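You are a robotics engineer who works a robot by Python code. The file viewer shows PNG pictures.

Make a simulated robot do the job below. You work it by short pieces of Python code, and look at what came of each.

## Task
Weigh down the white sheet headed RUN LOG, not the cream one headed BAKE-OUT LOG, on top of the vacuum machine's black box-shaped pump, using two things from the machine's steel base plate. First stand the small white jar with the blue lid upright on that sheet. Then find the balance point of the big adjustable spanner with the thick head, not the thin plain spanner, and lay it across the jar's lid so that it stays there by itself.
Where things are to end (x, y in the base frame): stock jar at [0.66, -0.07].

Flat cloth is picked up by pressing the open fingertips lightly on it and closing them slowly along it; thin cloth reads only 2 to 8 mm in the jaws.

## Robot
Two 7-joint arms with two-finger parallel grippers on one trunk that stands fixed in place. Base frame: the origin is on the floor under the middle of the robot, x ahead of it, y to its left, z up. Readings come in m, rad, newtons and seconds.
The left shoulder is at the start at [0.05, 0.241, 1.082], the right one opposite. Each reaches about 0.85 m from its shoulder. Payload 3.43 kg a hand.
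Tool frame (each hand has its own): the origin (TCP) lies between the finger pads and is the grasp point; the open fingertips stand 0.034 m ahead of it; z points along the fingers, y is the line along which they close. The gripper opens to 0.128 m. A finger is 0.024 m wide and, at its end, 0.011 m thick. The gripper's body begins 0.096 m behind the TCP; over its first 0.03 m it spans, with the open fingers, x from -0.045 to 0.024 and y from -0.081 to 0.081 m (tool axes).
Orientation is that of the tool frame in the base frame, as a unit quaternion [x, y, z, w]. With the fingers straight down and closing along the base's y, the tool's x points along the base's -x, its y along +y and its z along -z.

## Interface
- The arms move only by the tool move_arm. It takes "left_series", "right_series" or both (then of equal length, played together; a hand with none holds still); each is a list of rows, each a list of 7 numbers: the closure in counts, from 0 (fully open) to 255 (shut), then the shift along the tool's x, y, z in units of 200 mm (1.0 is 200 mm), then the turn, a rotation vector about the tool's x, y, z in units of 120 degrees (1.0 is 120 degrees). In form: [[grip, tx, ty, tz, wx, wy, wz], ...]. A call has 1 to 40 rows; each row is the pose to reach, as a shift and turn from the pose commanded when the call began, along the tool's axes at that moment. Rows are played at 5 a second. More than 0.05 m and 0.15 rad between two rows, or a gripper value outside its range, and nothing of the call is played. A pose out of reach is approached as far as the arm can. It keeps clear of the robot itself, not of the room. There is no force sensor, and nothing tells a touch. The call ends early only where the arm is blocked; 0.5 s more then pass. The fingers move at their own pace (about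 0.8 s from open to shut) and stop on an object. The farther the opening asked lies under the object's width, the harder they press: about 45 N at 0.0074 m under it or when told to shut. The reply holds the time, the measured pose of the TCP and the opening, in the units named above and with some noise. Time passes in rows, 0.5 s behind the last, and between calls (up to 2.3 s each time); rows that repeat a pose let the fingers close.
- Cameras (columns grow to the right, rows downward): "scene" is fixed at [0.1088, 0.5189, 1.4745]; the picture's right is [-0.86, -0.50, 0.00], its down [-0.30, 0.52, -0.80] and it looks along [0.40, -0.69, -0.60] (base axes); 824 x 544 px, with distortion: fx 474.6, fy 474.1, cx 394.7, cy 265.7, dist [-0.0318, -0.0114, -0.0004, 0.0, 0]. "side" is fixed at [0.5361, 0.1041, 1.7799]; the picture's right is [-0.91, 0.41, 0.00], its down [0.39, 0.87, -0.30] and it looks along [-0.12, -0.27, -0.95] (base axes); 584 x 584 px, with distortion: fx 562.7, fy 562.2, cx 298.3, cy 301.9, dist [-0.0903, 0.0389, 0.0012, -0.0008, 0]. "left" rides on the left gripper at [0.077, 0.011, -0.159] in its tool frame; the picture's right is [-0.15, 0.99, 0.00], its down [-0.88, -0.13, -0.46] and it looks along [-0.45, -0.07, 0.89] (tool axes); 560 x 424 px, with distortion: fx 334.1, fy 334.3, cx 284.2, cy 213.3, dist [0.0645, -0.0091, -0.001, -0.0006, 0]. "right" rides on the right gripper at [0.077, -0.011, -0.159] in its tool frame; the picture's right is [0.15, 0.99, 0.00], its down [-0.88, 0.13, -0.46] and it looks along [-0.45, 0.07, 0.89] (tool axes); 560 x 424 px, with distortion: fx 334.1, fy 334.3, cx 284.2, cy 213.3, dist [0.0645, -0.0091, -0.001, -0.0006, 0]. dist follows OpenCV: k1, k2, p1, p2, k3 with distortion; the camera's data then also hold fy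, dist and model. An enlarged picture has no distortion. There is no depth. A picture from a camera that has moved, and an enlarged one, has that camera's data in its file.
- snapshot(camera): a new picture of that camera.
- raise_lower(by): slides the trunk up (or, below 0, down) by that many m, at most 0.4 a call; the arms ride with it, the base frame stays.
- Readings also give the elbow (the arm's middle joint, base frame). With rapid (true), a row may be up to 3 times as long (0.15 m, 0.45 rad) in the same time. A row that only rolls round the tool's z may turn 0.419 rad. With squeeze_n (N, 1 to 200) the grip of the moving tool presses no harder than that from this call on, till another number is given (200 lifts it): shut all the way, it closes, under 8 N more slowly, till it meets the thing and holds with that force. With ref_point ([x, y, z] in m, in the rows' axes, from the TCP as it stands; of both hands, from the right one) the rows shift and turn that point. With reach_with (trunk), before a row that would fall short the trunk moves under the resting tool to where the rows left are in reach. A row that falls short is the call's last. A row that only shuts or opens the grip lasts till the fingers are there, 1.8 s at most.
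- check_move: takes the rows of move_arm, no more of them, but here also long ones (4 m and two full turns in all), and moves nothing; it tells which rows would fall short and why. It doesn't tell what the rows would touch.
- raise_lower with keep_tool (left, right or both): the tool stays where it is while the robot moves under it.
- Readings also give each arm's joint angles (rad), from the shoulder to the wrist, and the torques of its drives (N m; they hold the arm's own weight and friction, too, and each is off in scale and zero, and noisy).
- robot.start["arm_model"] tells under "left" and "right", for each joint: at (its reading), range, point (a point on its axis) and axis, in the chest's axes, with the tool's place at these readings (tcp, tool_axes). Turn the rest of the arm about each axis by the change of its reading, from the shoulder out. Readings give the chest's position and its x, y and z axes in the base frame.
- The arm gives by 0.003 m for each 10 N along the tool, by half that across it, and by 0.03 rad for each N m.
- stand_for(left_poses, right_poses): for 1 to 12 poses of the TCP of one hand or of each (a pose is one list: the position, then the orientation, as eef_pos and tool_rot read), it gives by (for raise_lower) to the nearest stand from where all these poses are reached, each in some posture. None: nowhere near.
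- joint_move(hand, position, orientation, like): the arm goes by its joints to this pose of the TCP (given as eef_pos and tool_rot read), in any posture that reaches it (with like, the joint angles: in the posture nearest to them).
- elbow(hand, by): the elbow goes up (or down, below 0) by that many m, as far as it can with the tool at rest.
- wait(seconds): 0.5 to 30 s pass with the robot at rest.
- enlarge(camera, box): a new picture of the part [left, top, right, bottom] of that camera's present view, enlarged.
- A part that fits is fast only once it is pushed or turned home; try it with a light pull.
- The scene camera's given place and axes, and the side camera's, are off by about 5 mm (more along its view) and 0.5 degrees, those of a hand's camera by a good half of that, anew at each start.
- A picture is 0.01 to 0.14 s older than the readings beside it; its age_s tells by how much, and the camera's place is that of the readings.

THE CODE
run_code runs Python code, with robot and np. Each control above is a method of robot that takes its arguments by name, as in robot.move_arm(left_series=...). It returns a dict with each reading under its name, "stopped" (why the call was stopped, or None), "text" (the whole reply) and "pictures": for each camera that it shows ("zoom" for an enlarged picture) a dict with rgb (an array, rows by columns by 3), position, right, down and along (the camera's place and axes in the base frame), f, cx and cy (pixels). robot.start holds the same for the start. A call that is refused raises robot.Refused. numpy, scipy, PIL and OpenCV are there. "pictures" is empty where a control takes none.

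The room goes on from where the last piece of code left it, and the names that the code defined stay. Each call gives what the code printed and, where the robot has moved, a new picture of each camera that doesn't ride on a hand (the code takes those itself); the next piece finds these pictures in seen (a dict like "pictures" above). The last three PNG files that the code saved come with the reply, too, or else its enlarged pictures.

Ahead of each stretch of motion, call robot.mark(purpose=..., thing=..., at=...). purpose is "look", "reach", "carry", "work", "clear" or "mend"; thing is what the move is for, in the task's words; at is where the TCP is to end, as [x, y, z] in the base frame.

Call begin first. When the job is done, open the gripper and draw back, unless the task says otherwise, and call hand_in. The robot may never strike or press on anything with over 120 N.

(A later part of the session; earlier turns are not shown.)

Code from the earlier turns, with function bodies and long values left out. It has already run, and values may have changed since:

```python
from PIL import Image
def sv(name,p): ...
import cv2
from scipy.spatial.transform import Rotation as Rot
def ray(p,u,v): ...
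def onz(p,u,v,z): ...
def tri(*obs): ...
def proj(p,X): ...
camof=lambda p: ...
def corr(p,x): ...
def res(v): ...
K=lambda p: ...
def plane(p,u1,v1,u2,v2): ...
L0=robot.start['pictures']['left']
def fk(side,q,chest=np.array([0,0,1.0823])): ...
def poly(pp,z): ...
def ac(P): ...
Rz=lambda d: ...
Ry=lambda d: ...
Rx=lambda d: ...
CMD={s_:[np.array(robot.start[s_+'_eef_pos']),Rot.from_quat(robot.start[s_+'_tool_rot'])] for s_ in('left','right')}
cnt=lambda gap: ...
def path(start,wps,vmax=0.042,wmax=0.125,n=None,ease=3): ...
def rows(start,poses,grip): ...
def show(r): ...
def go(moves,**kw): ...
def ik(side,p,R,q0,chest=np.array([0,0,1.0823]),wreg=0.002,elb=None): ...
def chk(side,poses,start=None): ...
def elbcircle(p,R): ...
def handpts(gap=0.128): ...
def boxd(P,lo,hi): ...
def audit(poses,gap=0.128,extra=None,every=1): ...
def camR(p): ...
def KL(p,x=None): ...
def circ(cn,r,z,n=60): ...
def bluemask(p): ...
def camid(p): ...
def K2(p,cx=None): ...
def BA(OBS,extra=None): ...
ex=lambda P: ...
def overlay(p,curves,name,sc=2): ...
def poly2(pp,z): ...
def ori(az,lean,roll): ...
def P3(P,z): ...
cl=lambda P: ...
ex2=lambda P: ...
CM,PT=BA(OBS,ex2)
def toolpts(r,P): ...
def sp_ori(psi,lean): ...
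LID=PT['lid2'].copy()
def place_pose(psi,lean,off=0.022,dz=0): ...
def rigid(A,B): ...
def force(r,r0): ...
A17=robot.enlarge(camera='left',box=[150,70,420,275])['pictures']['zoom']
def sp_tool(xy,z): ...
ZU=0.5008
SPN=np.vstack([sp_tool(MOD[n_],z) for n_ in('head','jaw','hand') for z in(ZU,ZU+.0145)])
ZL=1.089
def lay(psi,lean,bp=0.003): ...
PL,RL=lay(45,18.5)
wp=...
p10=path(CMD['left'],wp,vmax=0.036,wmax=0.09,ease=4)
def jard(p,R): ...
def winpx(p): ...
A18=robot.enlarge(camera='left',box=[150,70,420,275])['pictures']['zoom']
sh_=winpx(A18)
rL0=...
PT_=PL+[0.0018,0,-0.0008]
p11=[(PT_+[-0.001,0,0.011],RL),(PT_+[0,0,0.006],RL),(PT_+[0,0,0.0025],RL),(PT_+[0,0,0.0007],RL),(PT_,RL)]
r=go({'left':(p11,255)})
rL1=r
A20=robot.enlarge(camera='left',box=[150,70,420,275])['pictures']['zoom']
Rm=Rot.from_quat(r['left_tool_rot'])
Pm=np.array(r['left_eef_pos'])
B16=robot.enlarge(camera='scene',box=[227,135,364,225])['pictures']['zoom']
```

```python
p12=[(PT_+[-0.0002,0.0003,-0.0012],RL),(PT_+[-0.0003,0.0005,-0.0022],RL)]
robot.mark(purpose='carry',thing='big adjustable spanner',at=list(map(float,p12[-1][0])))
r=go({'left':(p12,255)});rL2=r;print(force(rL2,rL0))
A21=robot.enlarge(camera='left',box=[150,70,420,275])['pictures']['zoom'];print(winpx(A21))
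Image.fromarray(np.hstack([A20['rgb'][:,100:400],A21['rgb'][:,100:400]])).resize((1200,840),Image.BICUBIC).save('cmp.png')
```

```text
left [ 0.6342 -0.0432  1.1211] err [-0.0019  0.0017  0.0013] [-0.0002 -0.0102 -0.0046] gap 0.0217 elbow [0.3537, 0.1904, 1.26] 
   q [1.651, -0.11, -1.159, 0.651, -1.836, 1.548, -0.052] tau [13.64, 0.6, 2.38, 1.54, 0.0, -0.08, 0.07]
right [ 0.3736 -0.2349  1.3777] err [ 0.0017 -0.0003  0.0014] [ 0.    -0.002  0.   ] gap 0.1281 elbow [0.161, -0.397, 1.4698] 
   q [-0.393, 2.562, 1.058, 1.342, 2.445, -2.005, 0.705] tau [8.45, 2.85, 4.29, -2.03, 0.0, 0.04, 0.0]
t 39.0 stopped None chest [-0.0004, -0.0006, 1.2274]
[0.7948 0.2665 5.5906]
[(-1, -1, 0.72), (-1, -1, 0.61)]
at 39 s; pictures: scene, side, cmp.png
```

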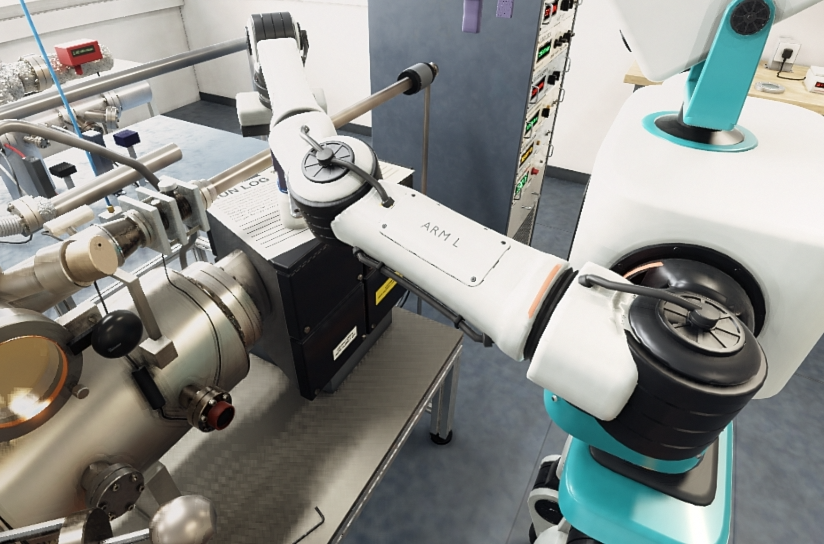

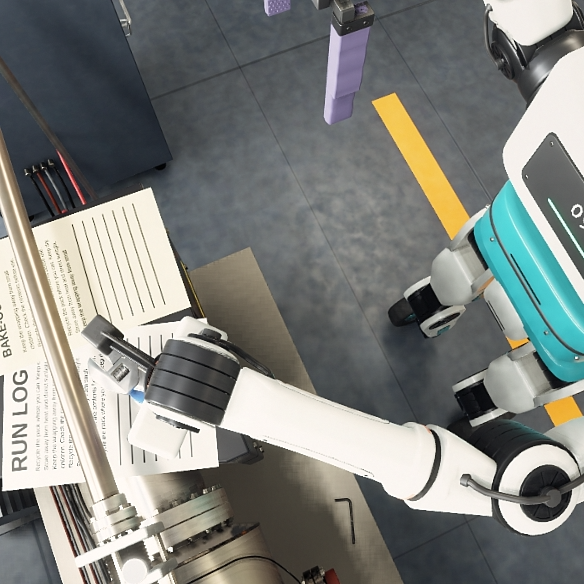

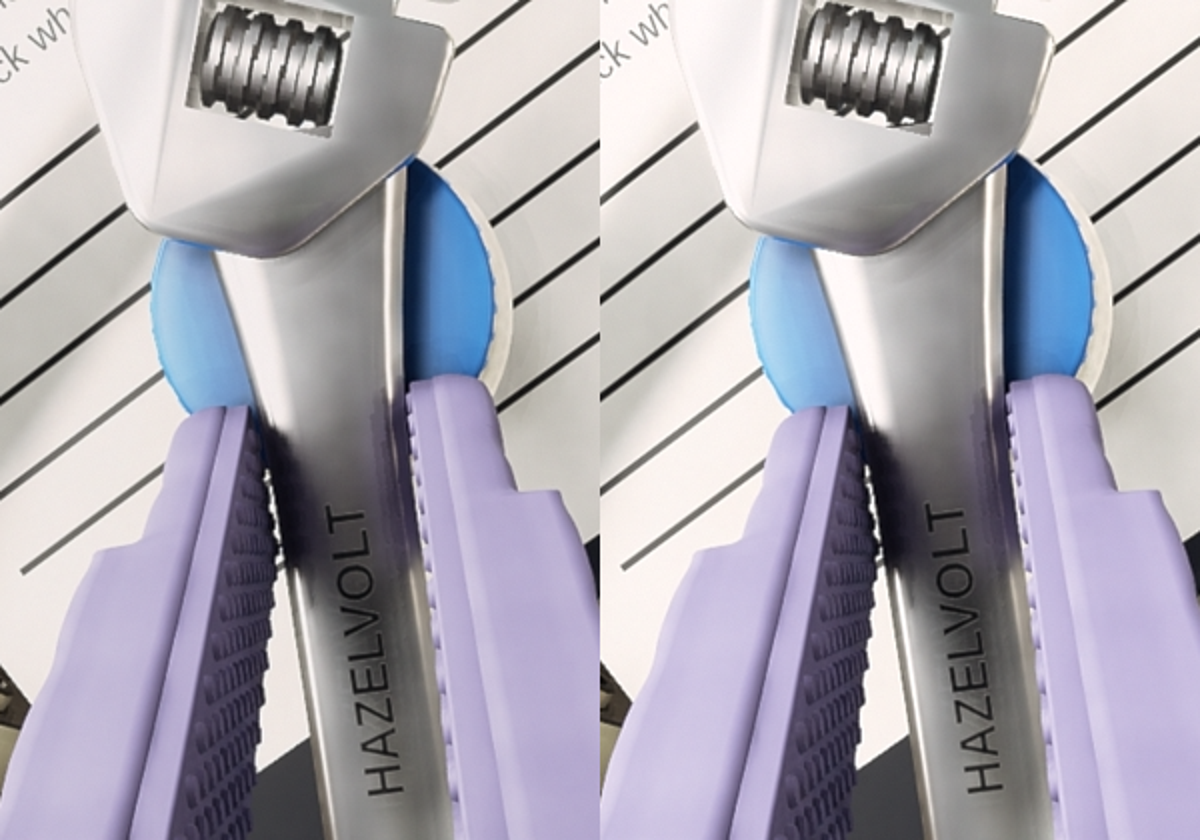

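```python
pc_=CMD['left'][0].copy()
robot.mark(purpose='clear',thing='big adjustable spanner',at=list(map(float,pc_)))
r=go({'left':([(pc_+[0,0,0.0005],RL),(pc_+[0,0,0.001],RL),(pc_+[0,0,0.0012],RL)],[cnt(.025),cnt(.031),cnt(.040)])});rL3=r;print(force(rL3,rL0))
A22=robot.enlarge(camera='left',box=[150,70,420,275])['pictures']['zoom'];print(winpx(A22))
Image.fromarray(np.hstack([A21['rgb'][:,100:400],A22['rgb'][:,100:400]])).resize((1200,840),Image.BICUBIC).save('cmp.png')
B17=robot.enlarge(camera='scene',box=[227,135,364,225])['pictures']['zoom'];sv('B17.png',B17)
```

```text
left [ 0.6343 -0.0439  1.1208] err [-0.0018  0.001  -0.0002] [0.0017 0.0029 0.0039] gap 0.04 elbow [0.3536, 0.1865, 1.2574] 
   q [1.655, -0.12, -1.159, 0.632, -1.834, 1.552, -0.052] tau [15.91, 1.04, 3.52, 1.95, 0.07, -0.46, 0.08]
right [ 0.374  -0.2348  1.3777] err [ 0.0021 -0.0002  0.0014] [0. 0. 0.] gap 0.1281 elbow [0.1624, -0.3952, 1.4717] 
   q [-0.393, 2.562, 1.058, 1.342, 2.445, -2.005, 0.703] tau [8.75, 3.6, 4.43, -2.28, 0.02, 0.05, 0.01]
t 39.8 stopped None chest [-0.0, -0.0005, 1.2273]
[0.7107 0.0084 1.5638]
[(0, -5, 0.69), (-2, -2, 0.45)]
at 40 s; pictures: scene, side, cmp.png, B17.png
```

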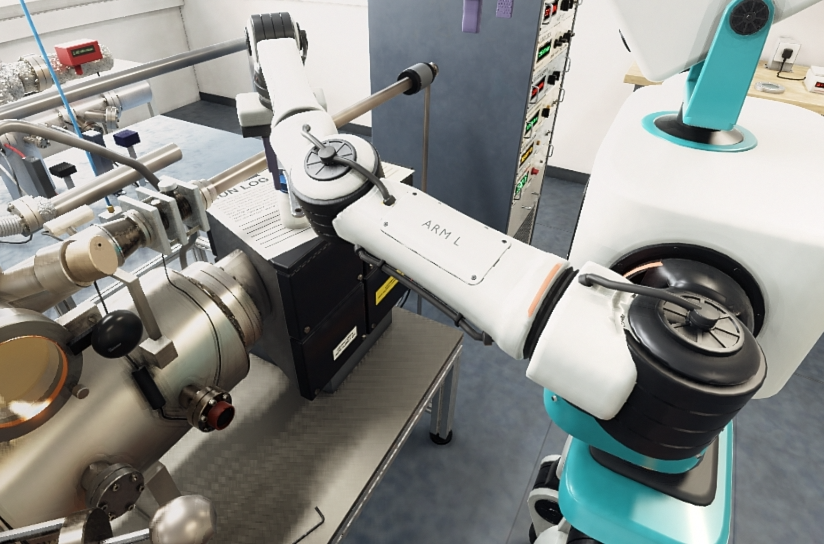

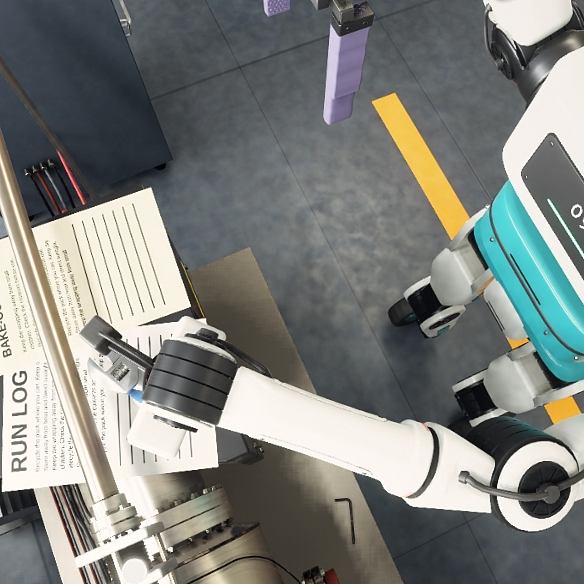

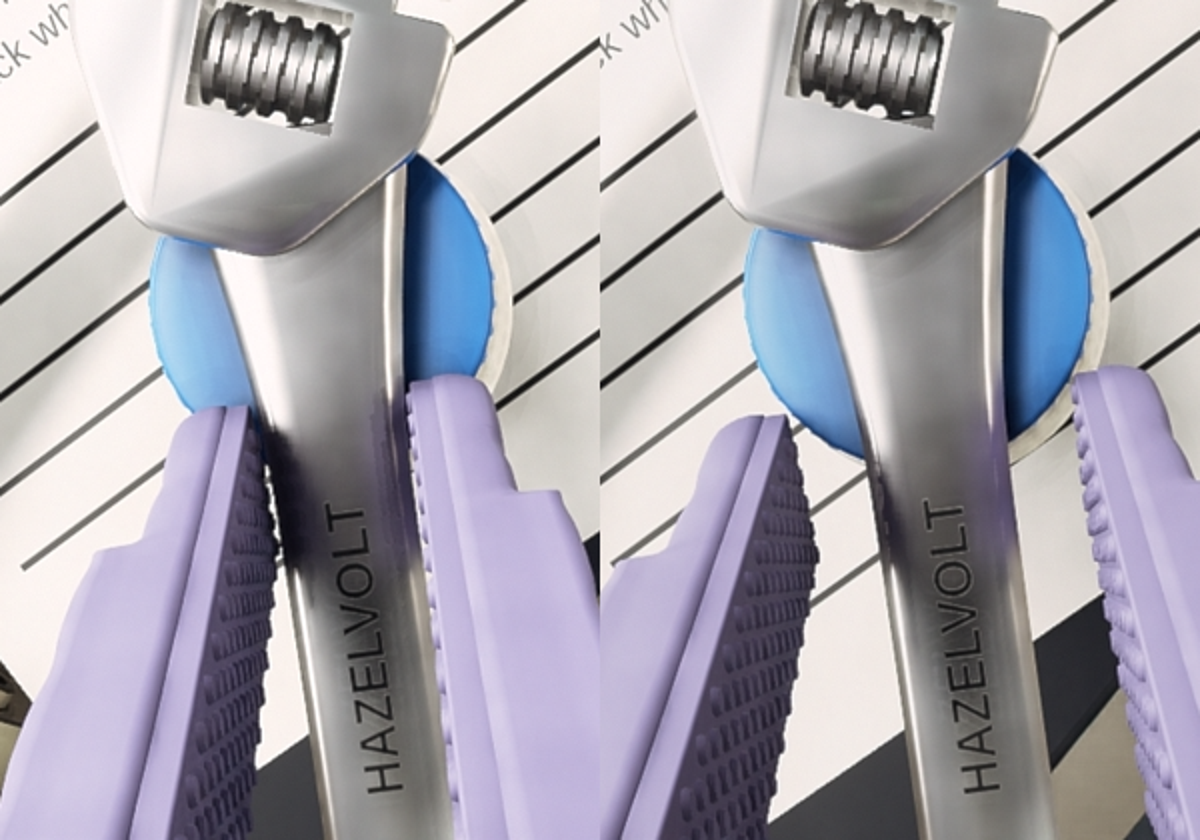

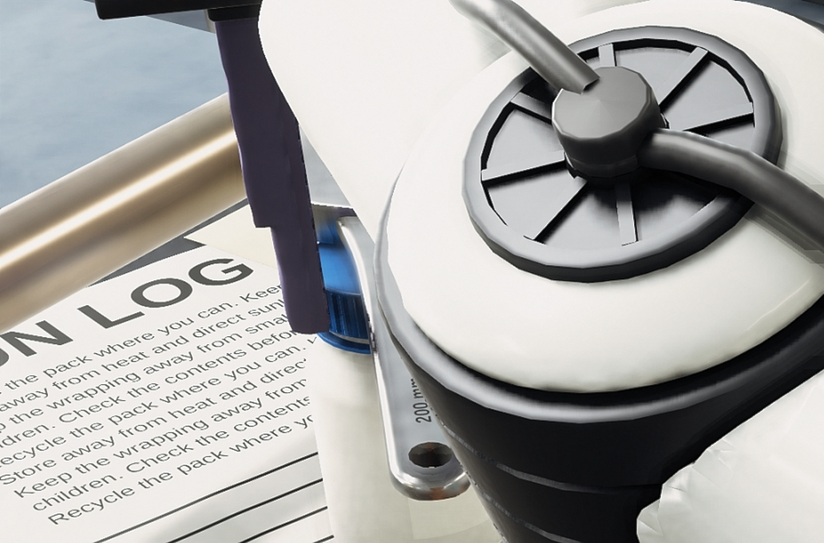

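```python
pc_=CMD['left'][0].copy();hd=Rz(45).apply([0,1,0])
END=np.array([0.47,0.06,1.23])
p13=path(CMD['left'],[(pc_+hd*0.015+[0,0,0.035],RL),(pc_+hd*0.07+[0,0,0.075],RL),(END,RL)],vmax=0.035,ease=3)
audit(p13,gap=0.1)
t_=robot.check_move(left_series=rows(CMD['left'],p13,0))['text'];print(t_)
if 'every row' in t_:
    robot.mark(purpose='clear',thing='big adjustable spanner',at=list(map(float,END)))
    r=go({'left':(p13,np.interp(np.arange(len(p13)),[0,1,len(p13)-2],[cnt(.046),cnt(.056),0]))})
    B18=robot.enlarge(camera='side',box=[50,290,270,510])['pictures']['zoom'];sv('B18.png',B18)
    B19=robot.enlarge(camera='scene',box=[215,135,375,245])['pictures']['zoom'];sv('B19.png',B19)
    A23=robot.snapshot(camera='left')['pictures']['left'];sv('A23.png',A23)
```

```text
0 [ 0.634 -0.043  1.13 ] D 0.593 elb-knob 0.299 pump 0.099 sheetcorner 0.098 rod 0.040 rhand 0.146 minz 1.094
1 [ 0.629 -0.038  1.147] D 0.591 elb-knob 0.295 pump 0.116 sheetcorner 0.115 rod 0.046 rhand 0.146 minz 1.111
2 [ 0.617 -0.025  1.169] D 0.581 elb-knob 0.279 pump 0.138 sheetcorner 0.138 rod 0.064 rhand 0.148 minz 1.133
3 [ 0.598 -0.006  1.188] D 0.563 elb-knob 0.253 pump 0.157 sheetcorner 0.159 rod 0.089 rhand 0.147 minz 1.152
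4 [0.577 0.011 1.201] D 0.543 elb-knob 0.229 pump 0.170 sheetcorner 0.178 rod 0.115 rhand 0.144 minz 1.165
5 [0.553 0.026 1.212] D 0.522 elb-knob 0.207 pump 0.181 sheetcorner 0.197 rod 0.141 rhand 0.143 minz 1.176
6 [0.526 0.039 1.221] D 0.499 elb-knob 0.187 pump 0.192 sheetcorner 0.216 rod 0.169 rhand 0.144 minz 1.185
7 [0.498 0.051 1.227] D 0.475 elb-knob 0.169 pump 0.204 sheetcorner 0.234 rod 0.196 rhand 0.150 minz 1.191
8 [0.479 0.057 1.23 ] D 0.458 elb-knob 0.158 pump 0.212 sheetcorner 0.246 rod 0.215 rhand 0.152 minz 1.193
9 [0.47 0.06 1.23] D 0.450 elb-knob 0.153 pump 0.215 sheetcorner 0.251 rod 0.223 rhand 0.153 minz 1.194
every row is in reach
left [0.4674 0.0601 1.229 ] err [-0.0026  0.0001 -0.001 ] [ 0.002  -0.0015  0.0045] gap 0.128 elbow [0.3249, 0.361, 1.3122] 
   q [1.84, 0.457, -1.185, 1.628, -1.429, 1.761, 0.457] tau [12.08, -0.07, 5.68, -1.52, -0.03, -0.34, 0.01]
right [ 0.3741 -0.2349  1.3776] err [ 0.0022 -0.0003  0.0013] [ 0.    -0.002  0.   ] gap 0.1281 elbow [0.1602, -0.3943, 1.4735] 
   q [-0.393, 2.56, 1.058, 1.346, 2.445, -2.004, 0.705] tau [8.58, 2.42, 4.12, -2.11, -0.01, 0.07, 0.02]
t 43.3 stopped None chest [0.0005, -0.0011, 1.2276]
at 43 s; pictures: scene, side, B18.png, B19.png, A23.png
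```

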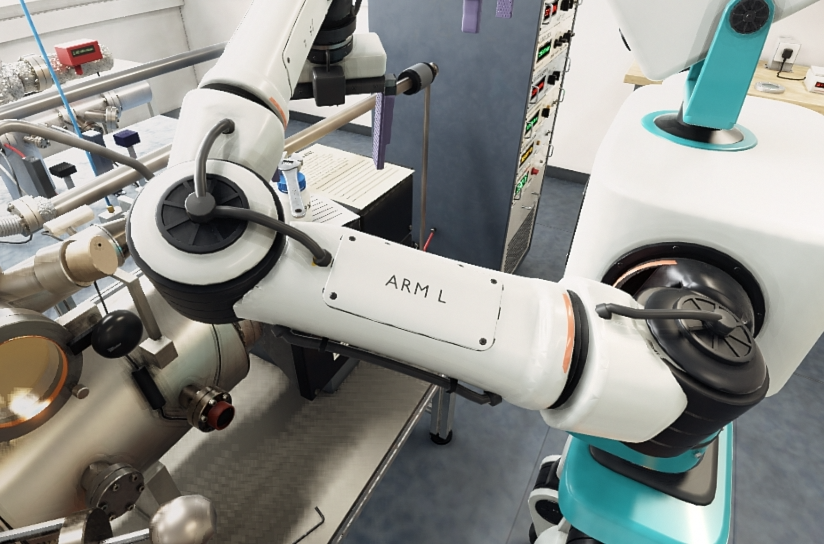

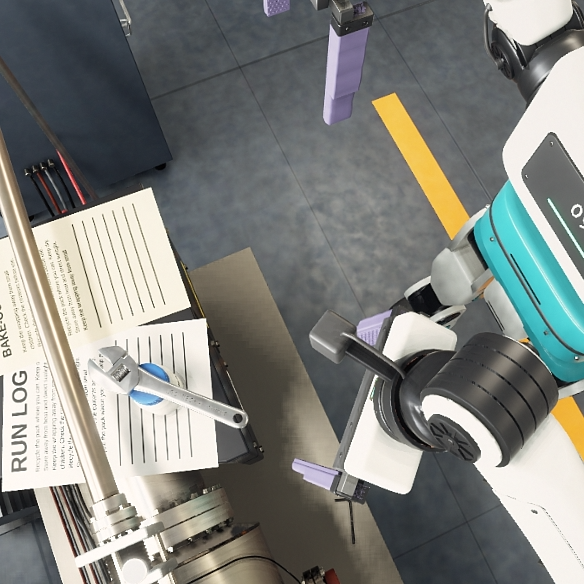

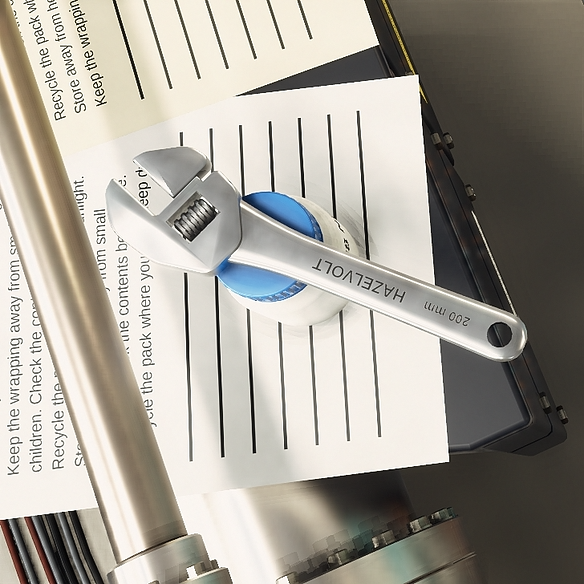

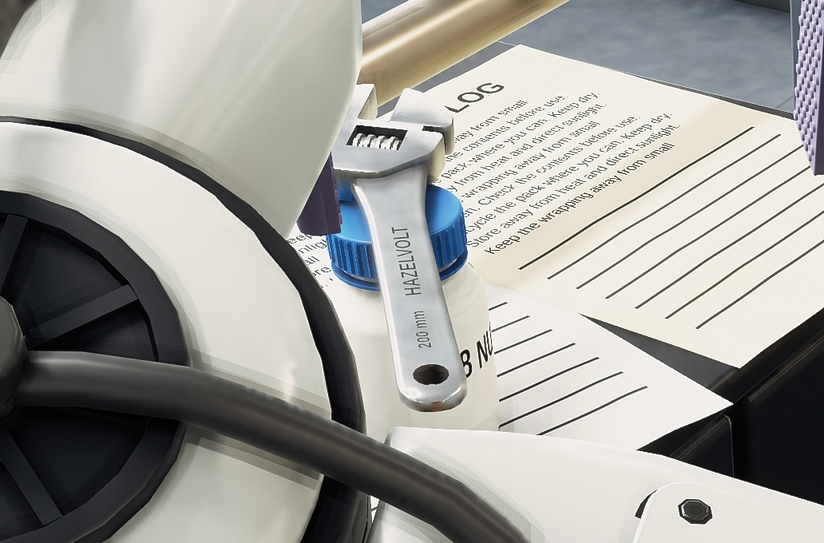

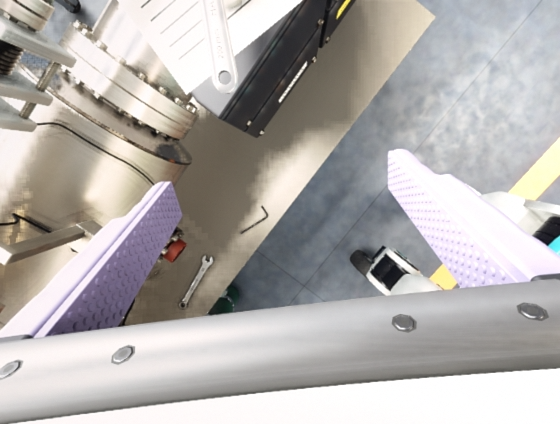

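```python
H,er=tri((K2(B18),500,335),(K2(B19),430,375));print('hole now',H,er,'in the picture at release',proj(K2(B17),H),'seen then (429,455)')
print('sheet corner',onz(K2(B18),419,75,0.993),PT['c1'],onz(K2(B18),449,461,0.9925),PT['c2'])
print('head nearest to rod',onz(K2(B18),106,196,1.105))
print('allen key',onz(K2(A23),264,206,0.503),onz(K2(L0),342,125,0.503),'thin spanner',onz(K2(A23),185,302,0.503),onz(K2(L0),475,118,0.503))
```

```text
hole now [0.573  0.0174 1.0877] [0.0001, 0.0001] in the picture at release [[430.186  457.4933]] seen then (429,455)
sheet corner [ 0.5647 -0.1463  0.993 ] [ 0.5644 -0.1468  0.993 ] [0.6273 0.0543 0.9925] [0.6267 0.0538 0.9924]
head nearest to rod [ 0.7166 -0.1162  1.105 ]
allen key [0.4762 0.1899 0.503 ] [0.4516 0.2027 0.503 ] thin spanner [0.489  0.5503 0.503 ] [0.4873 0.5589 0.503 ]
at 43 s; pictures: none, as the robot has not moved
```

Request:
hand_in()

```text
Handed in.
```

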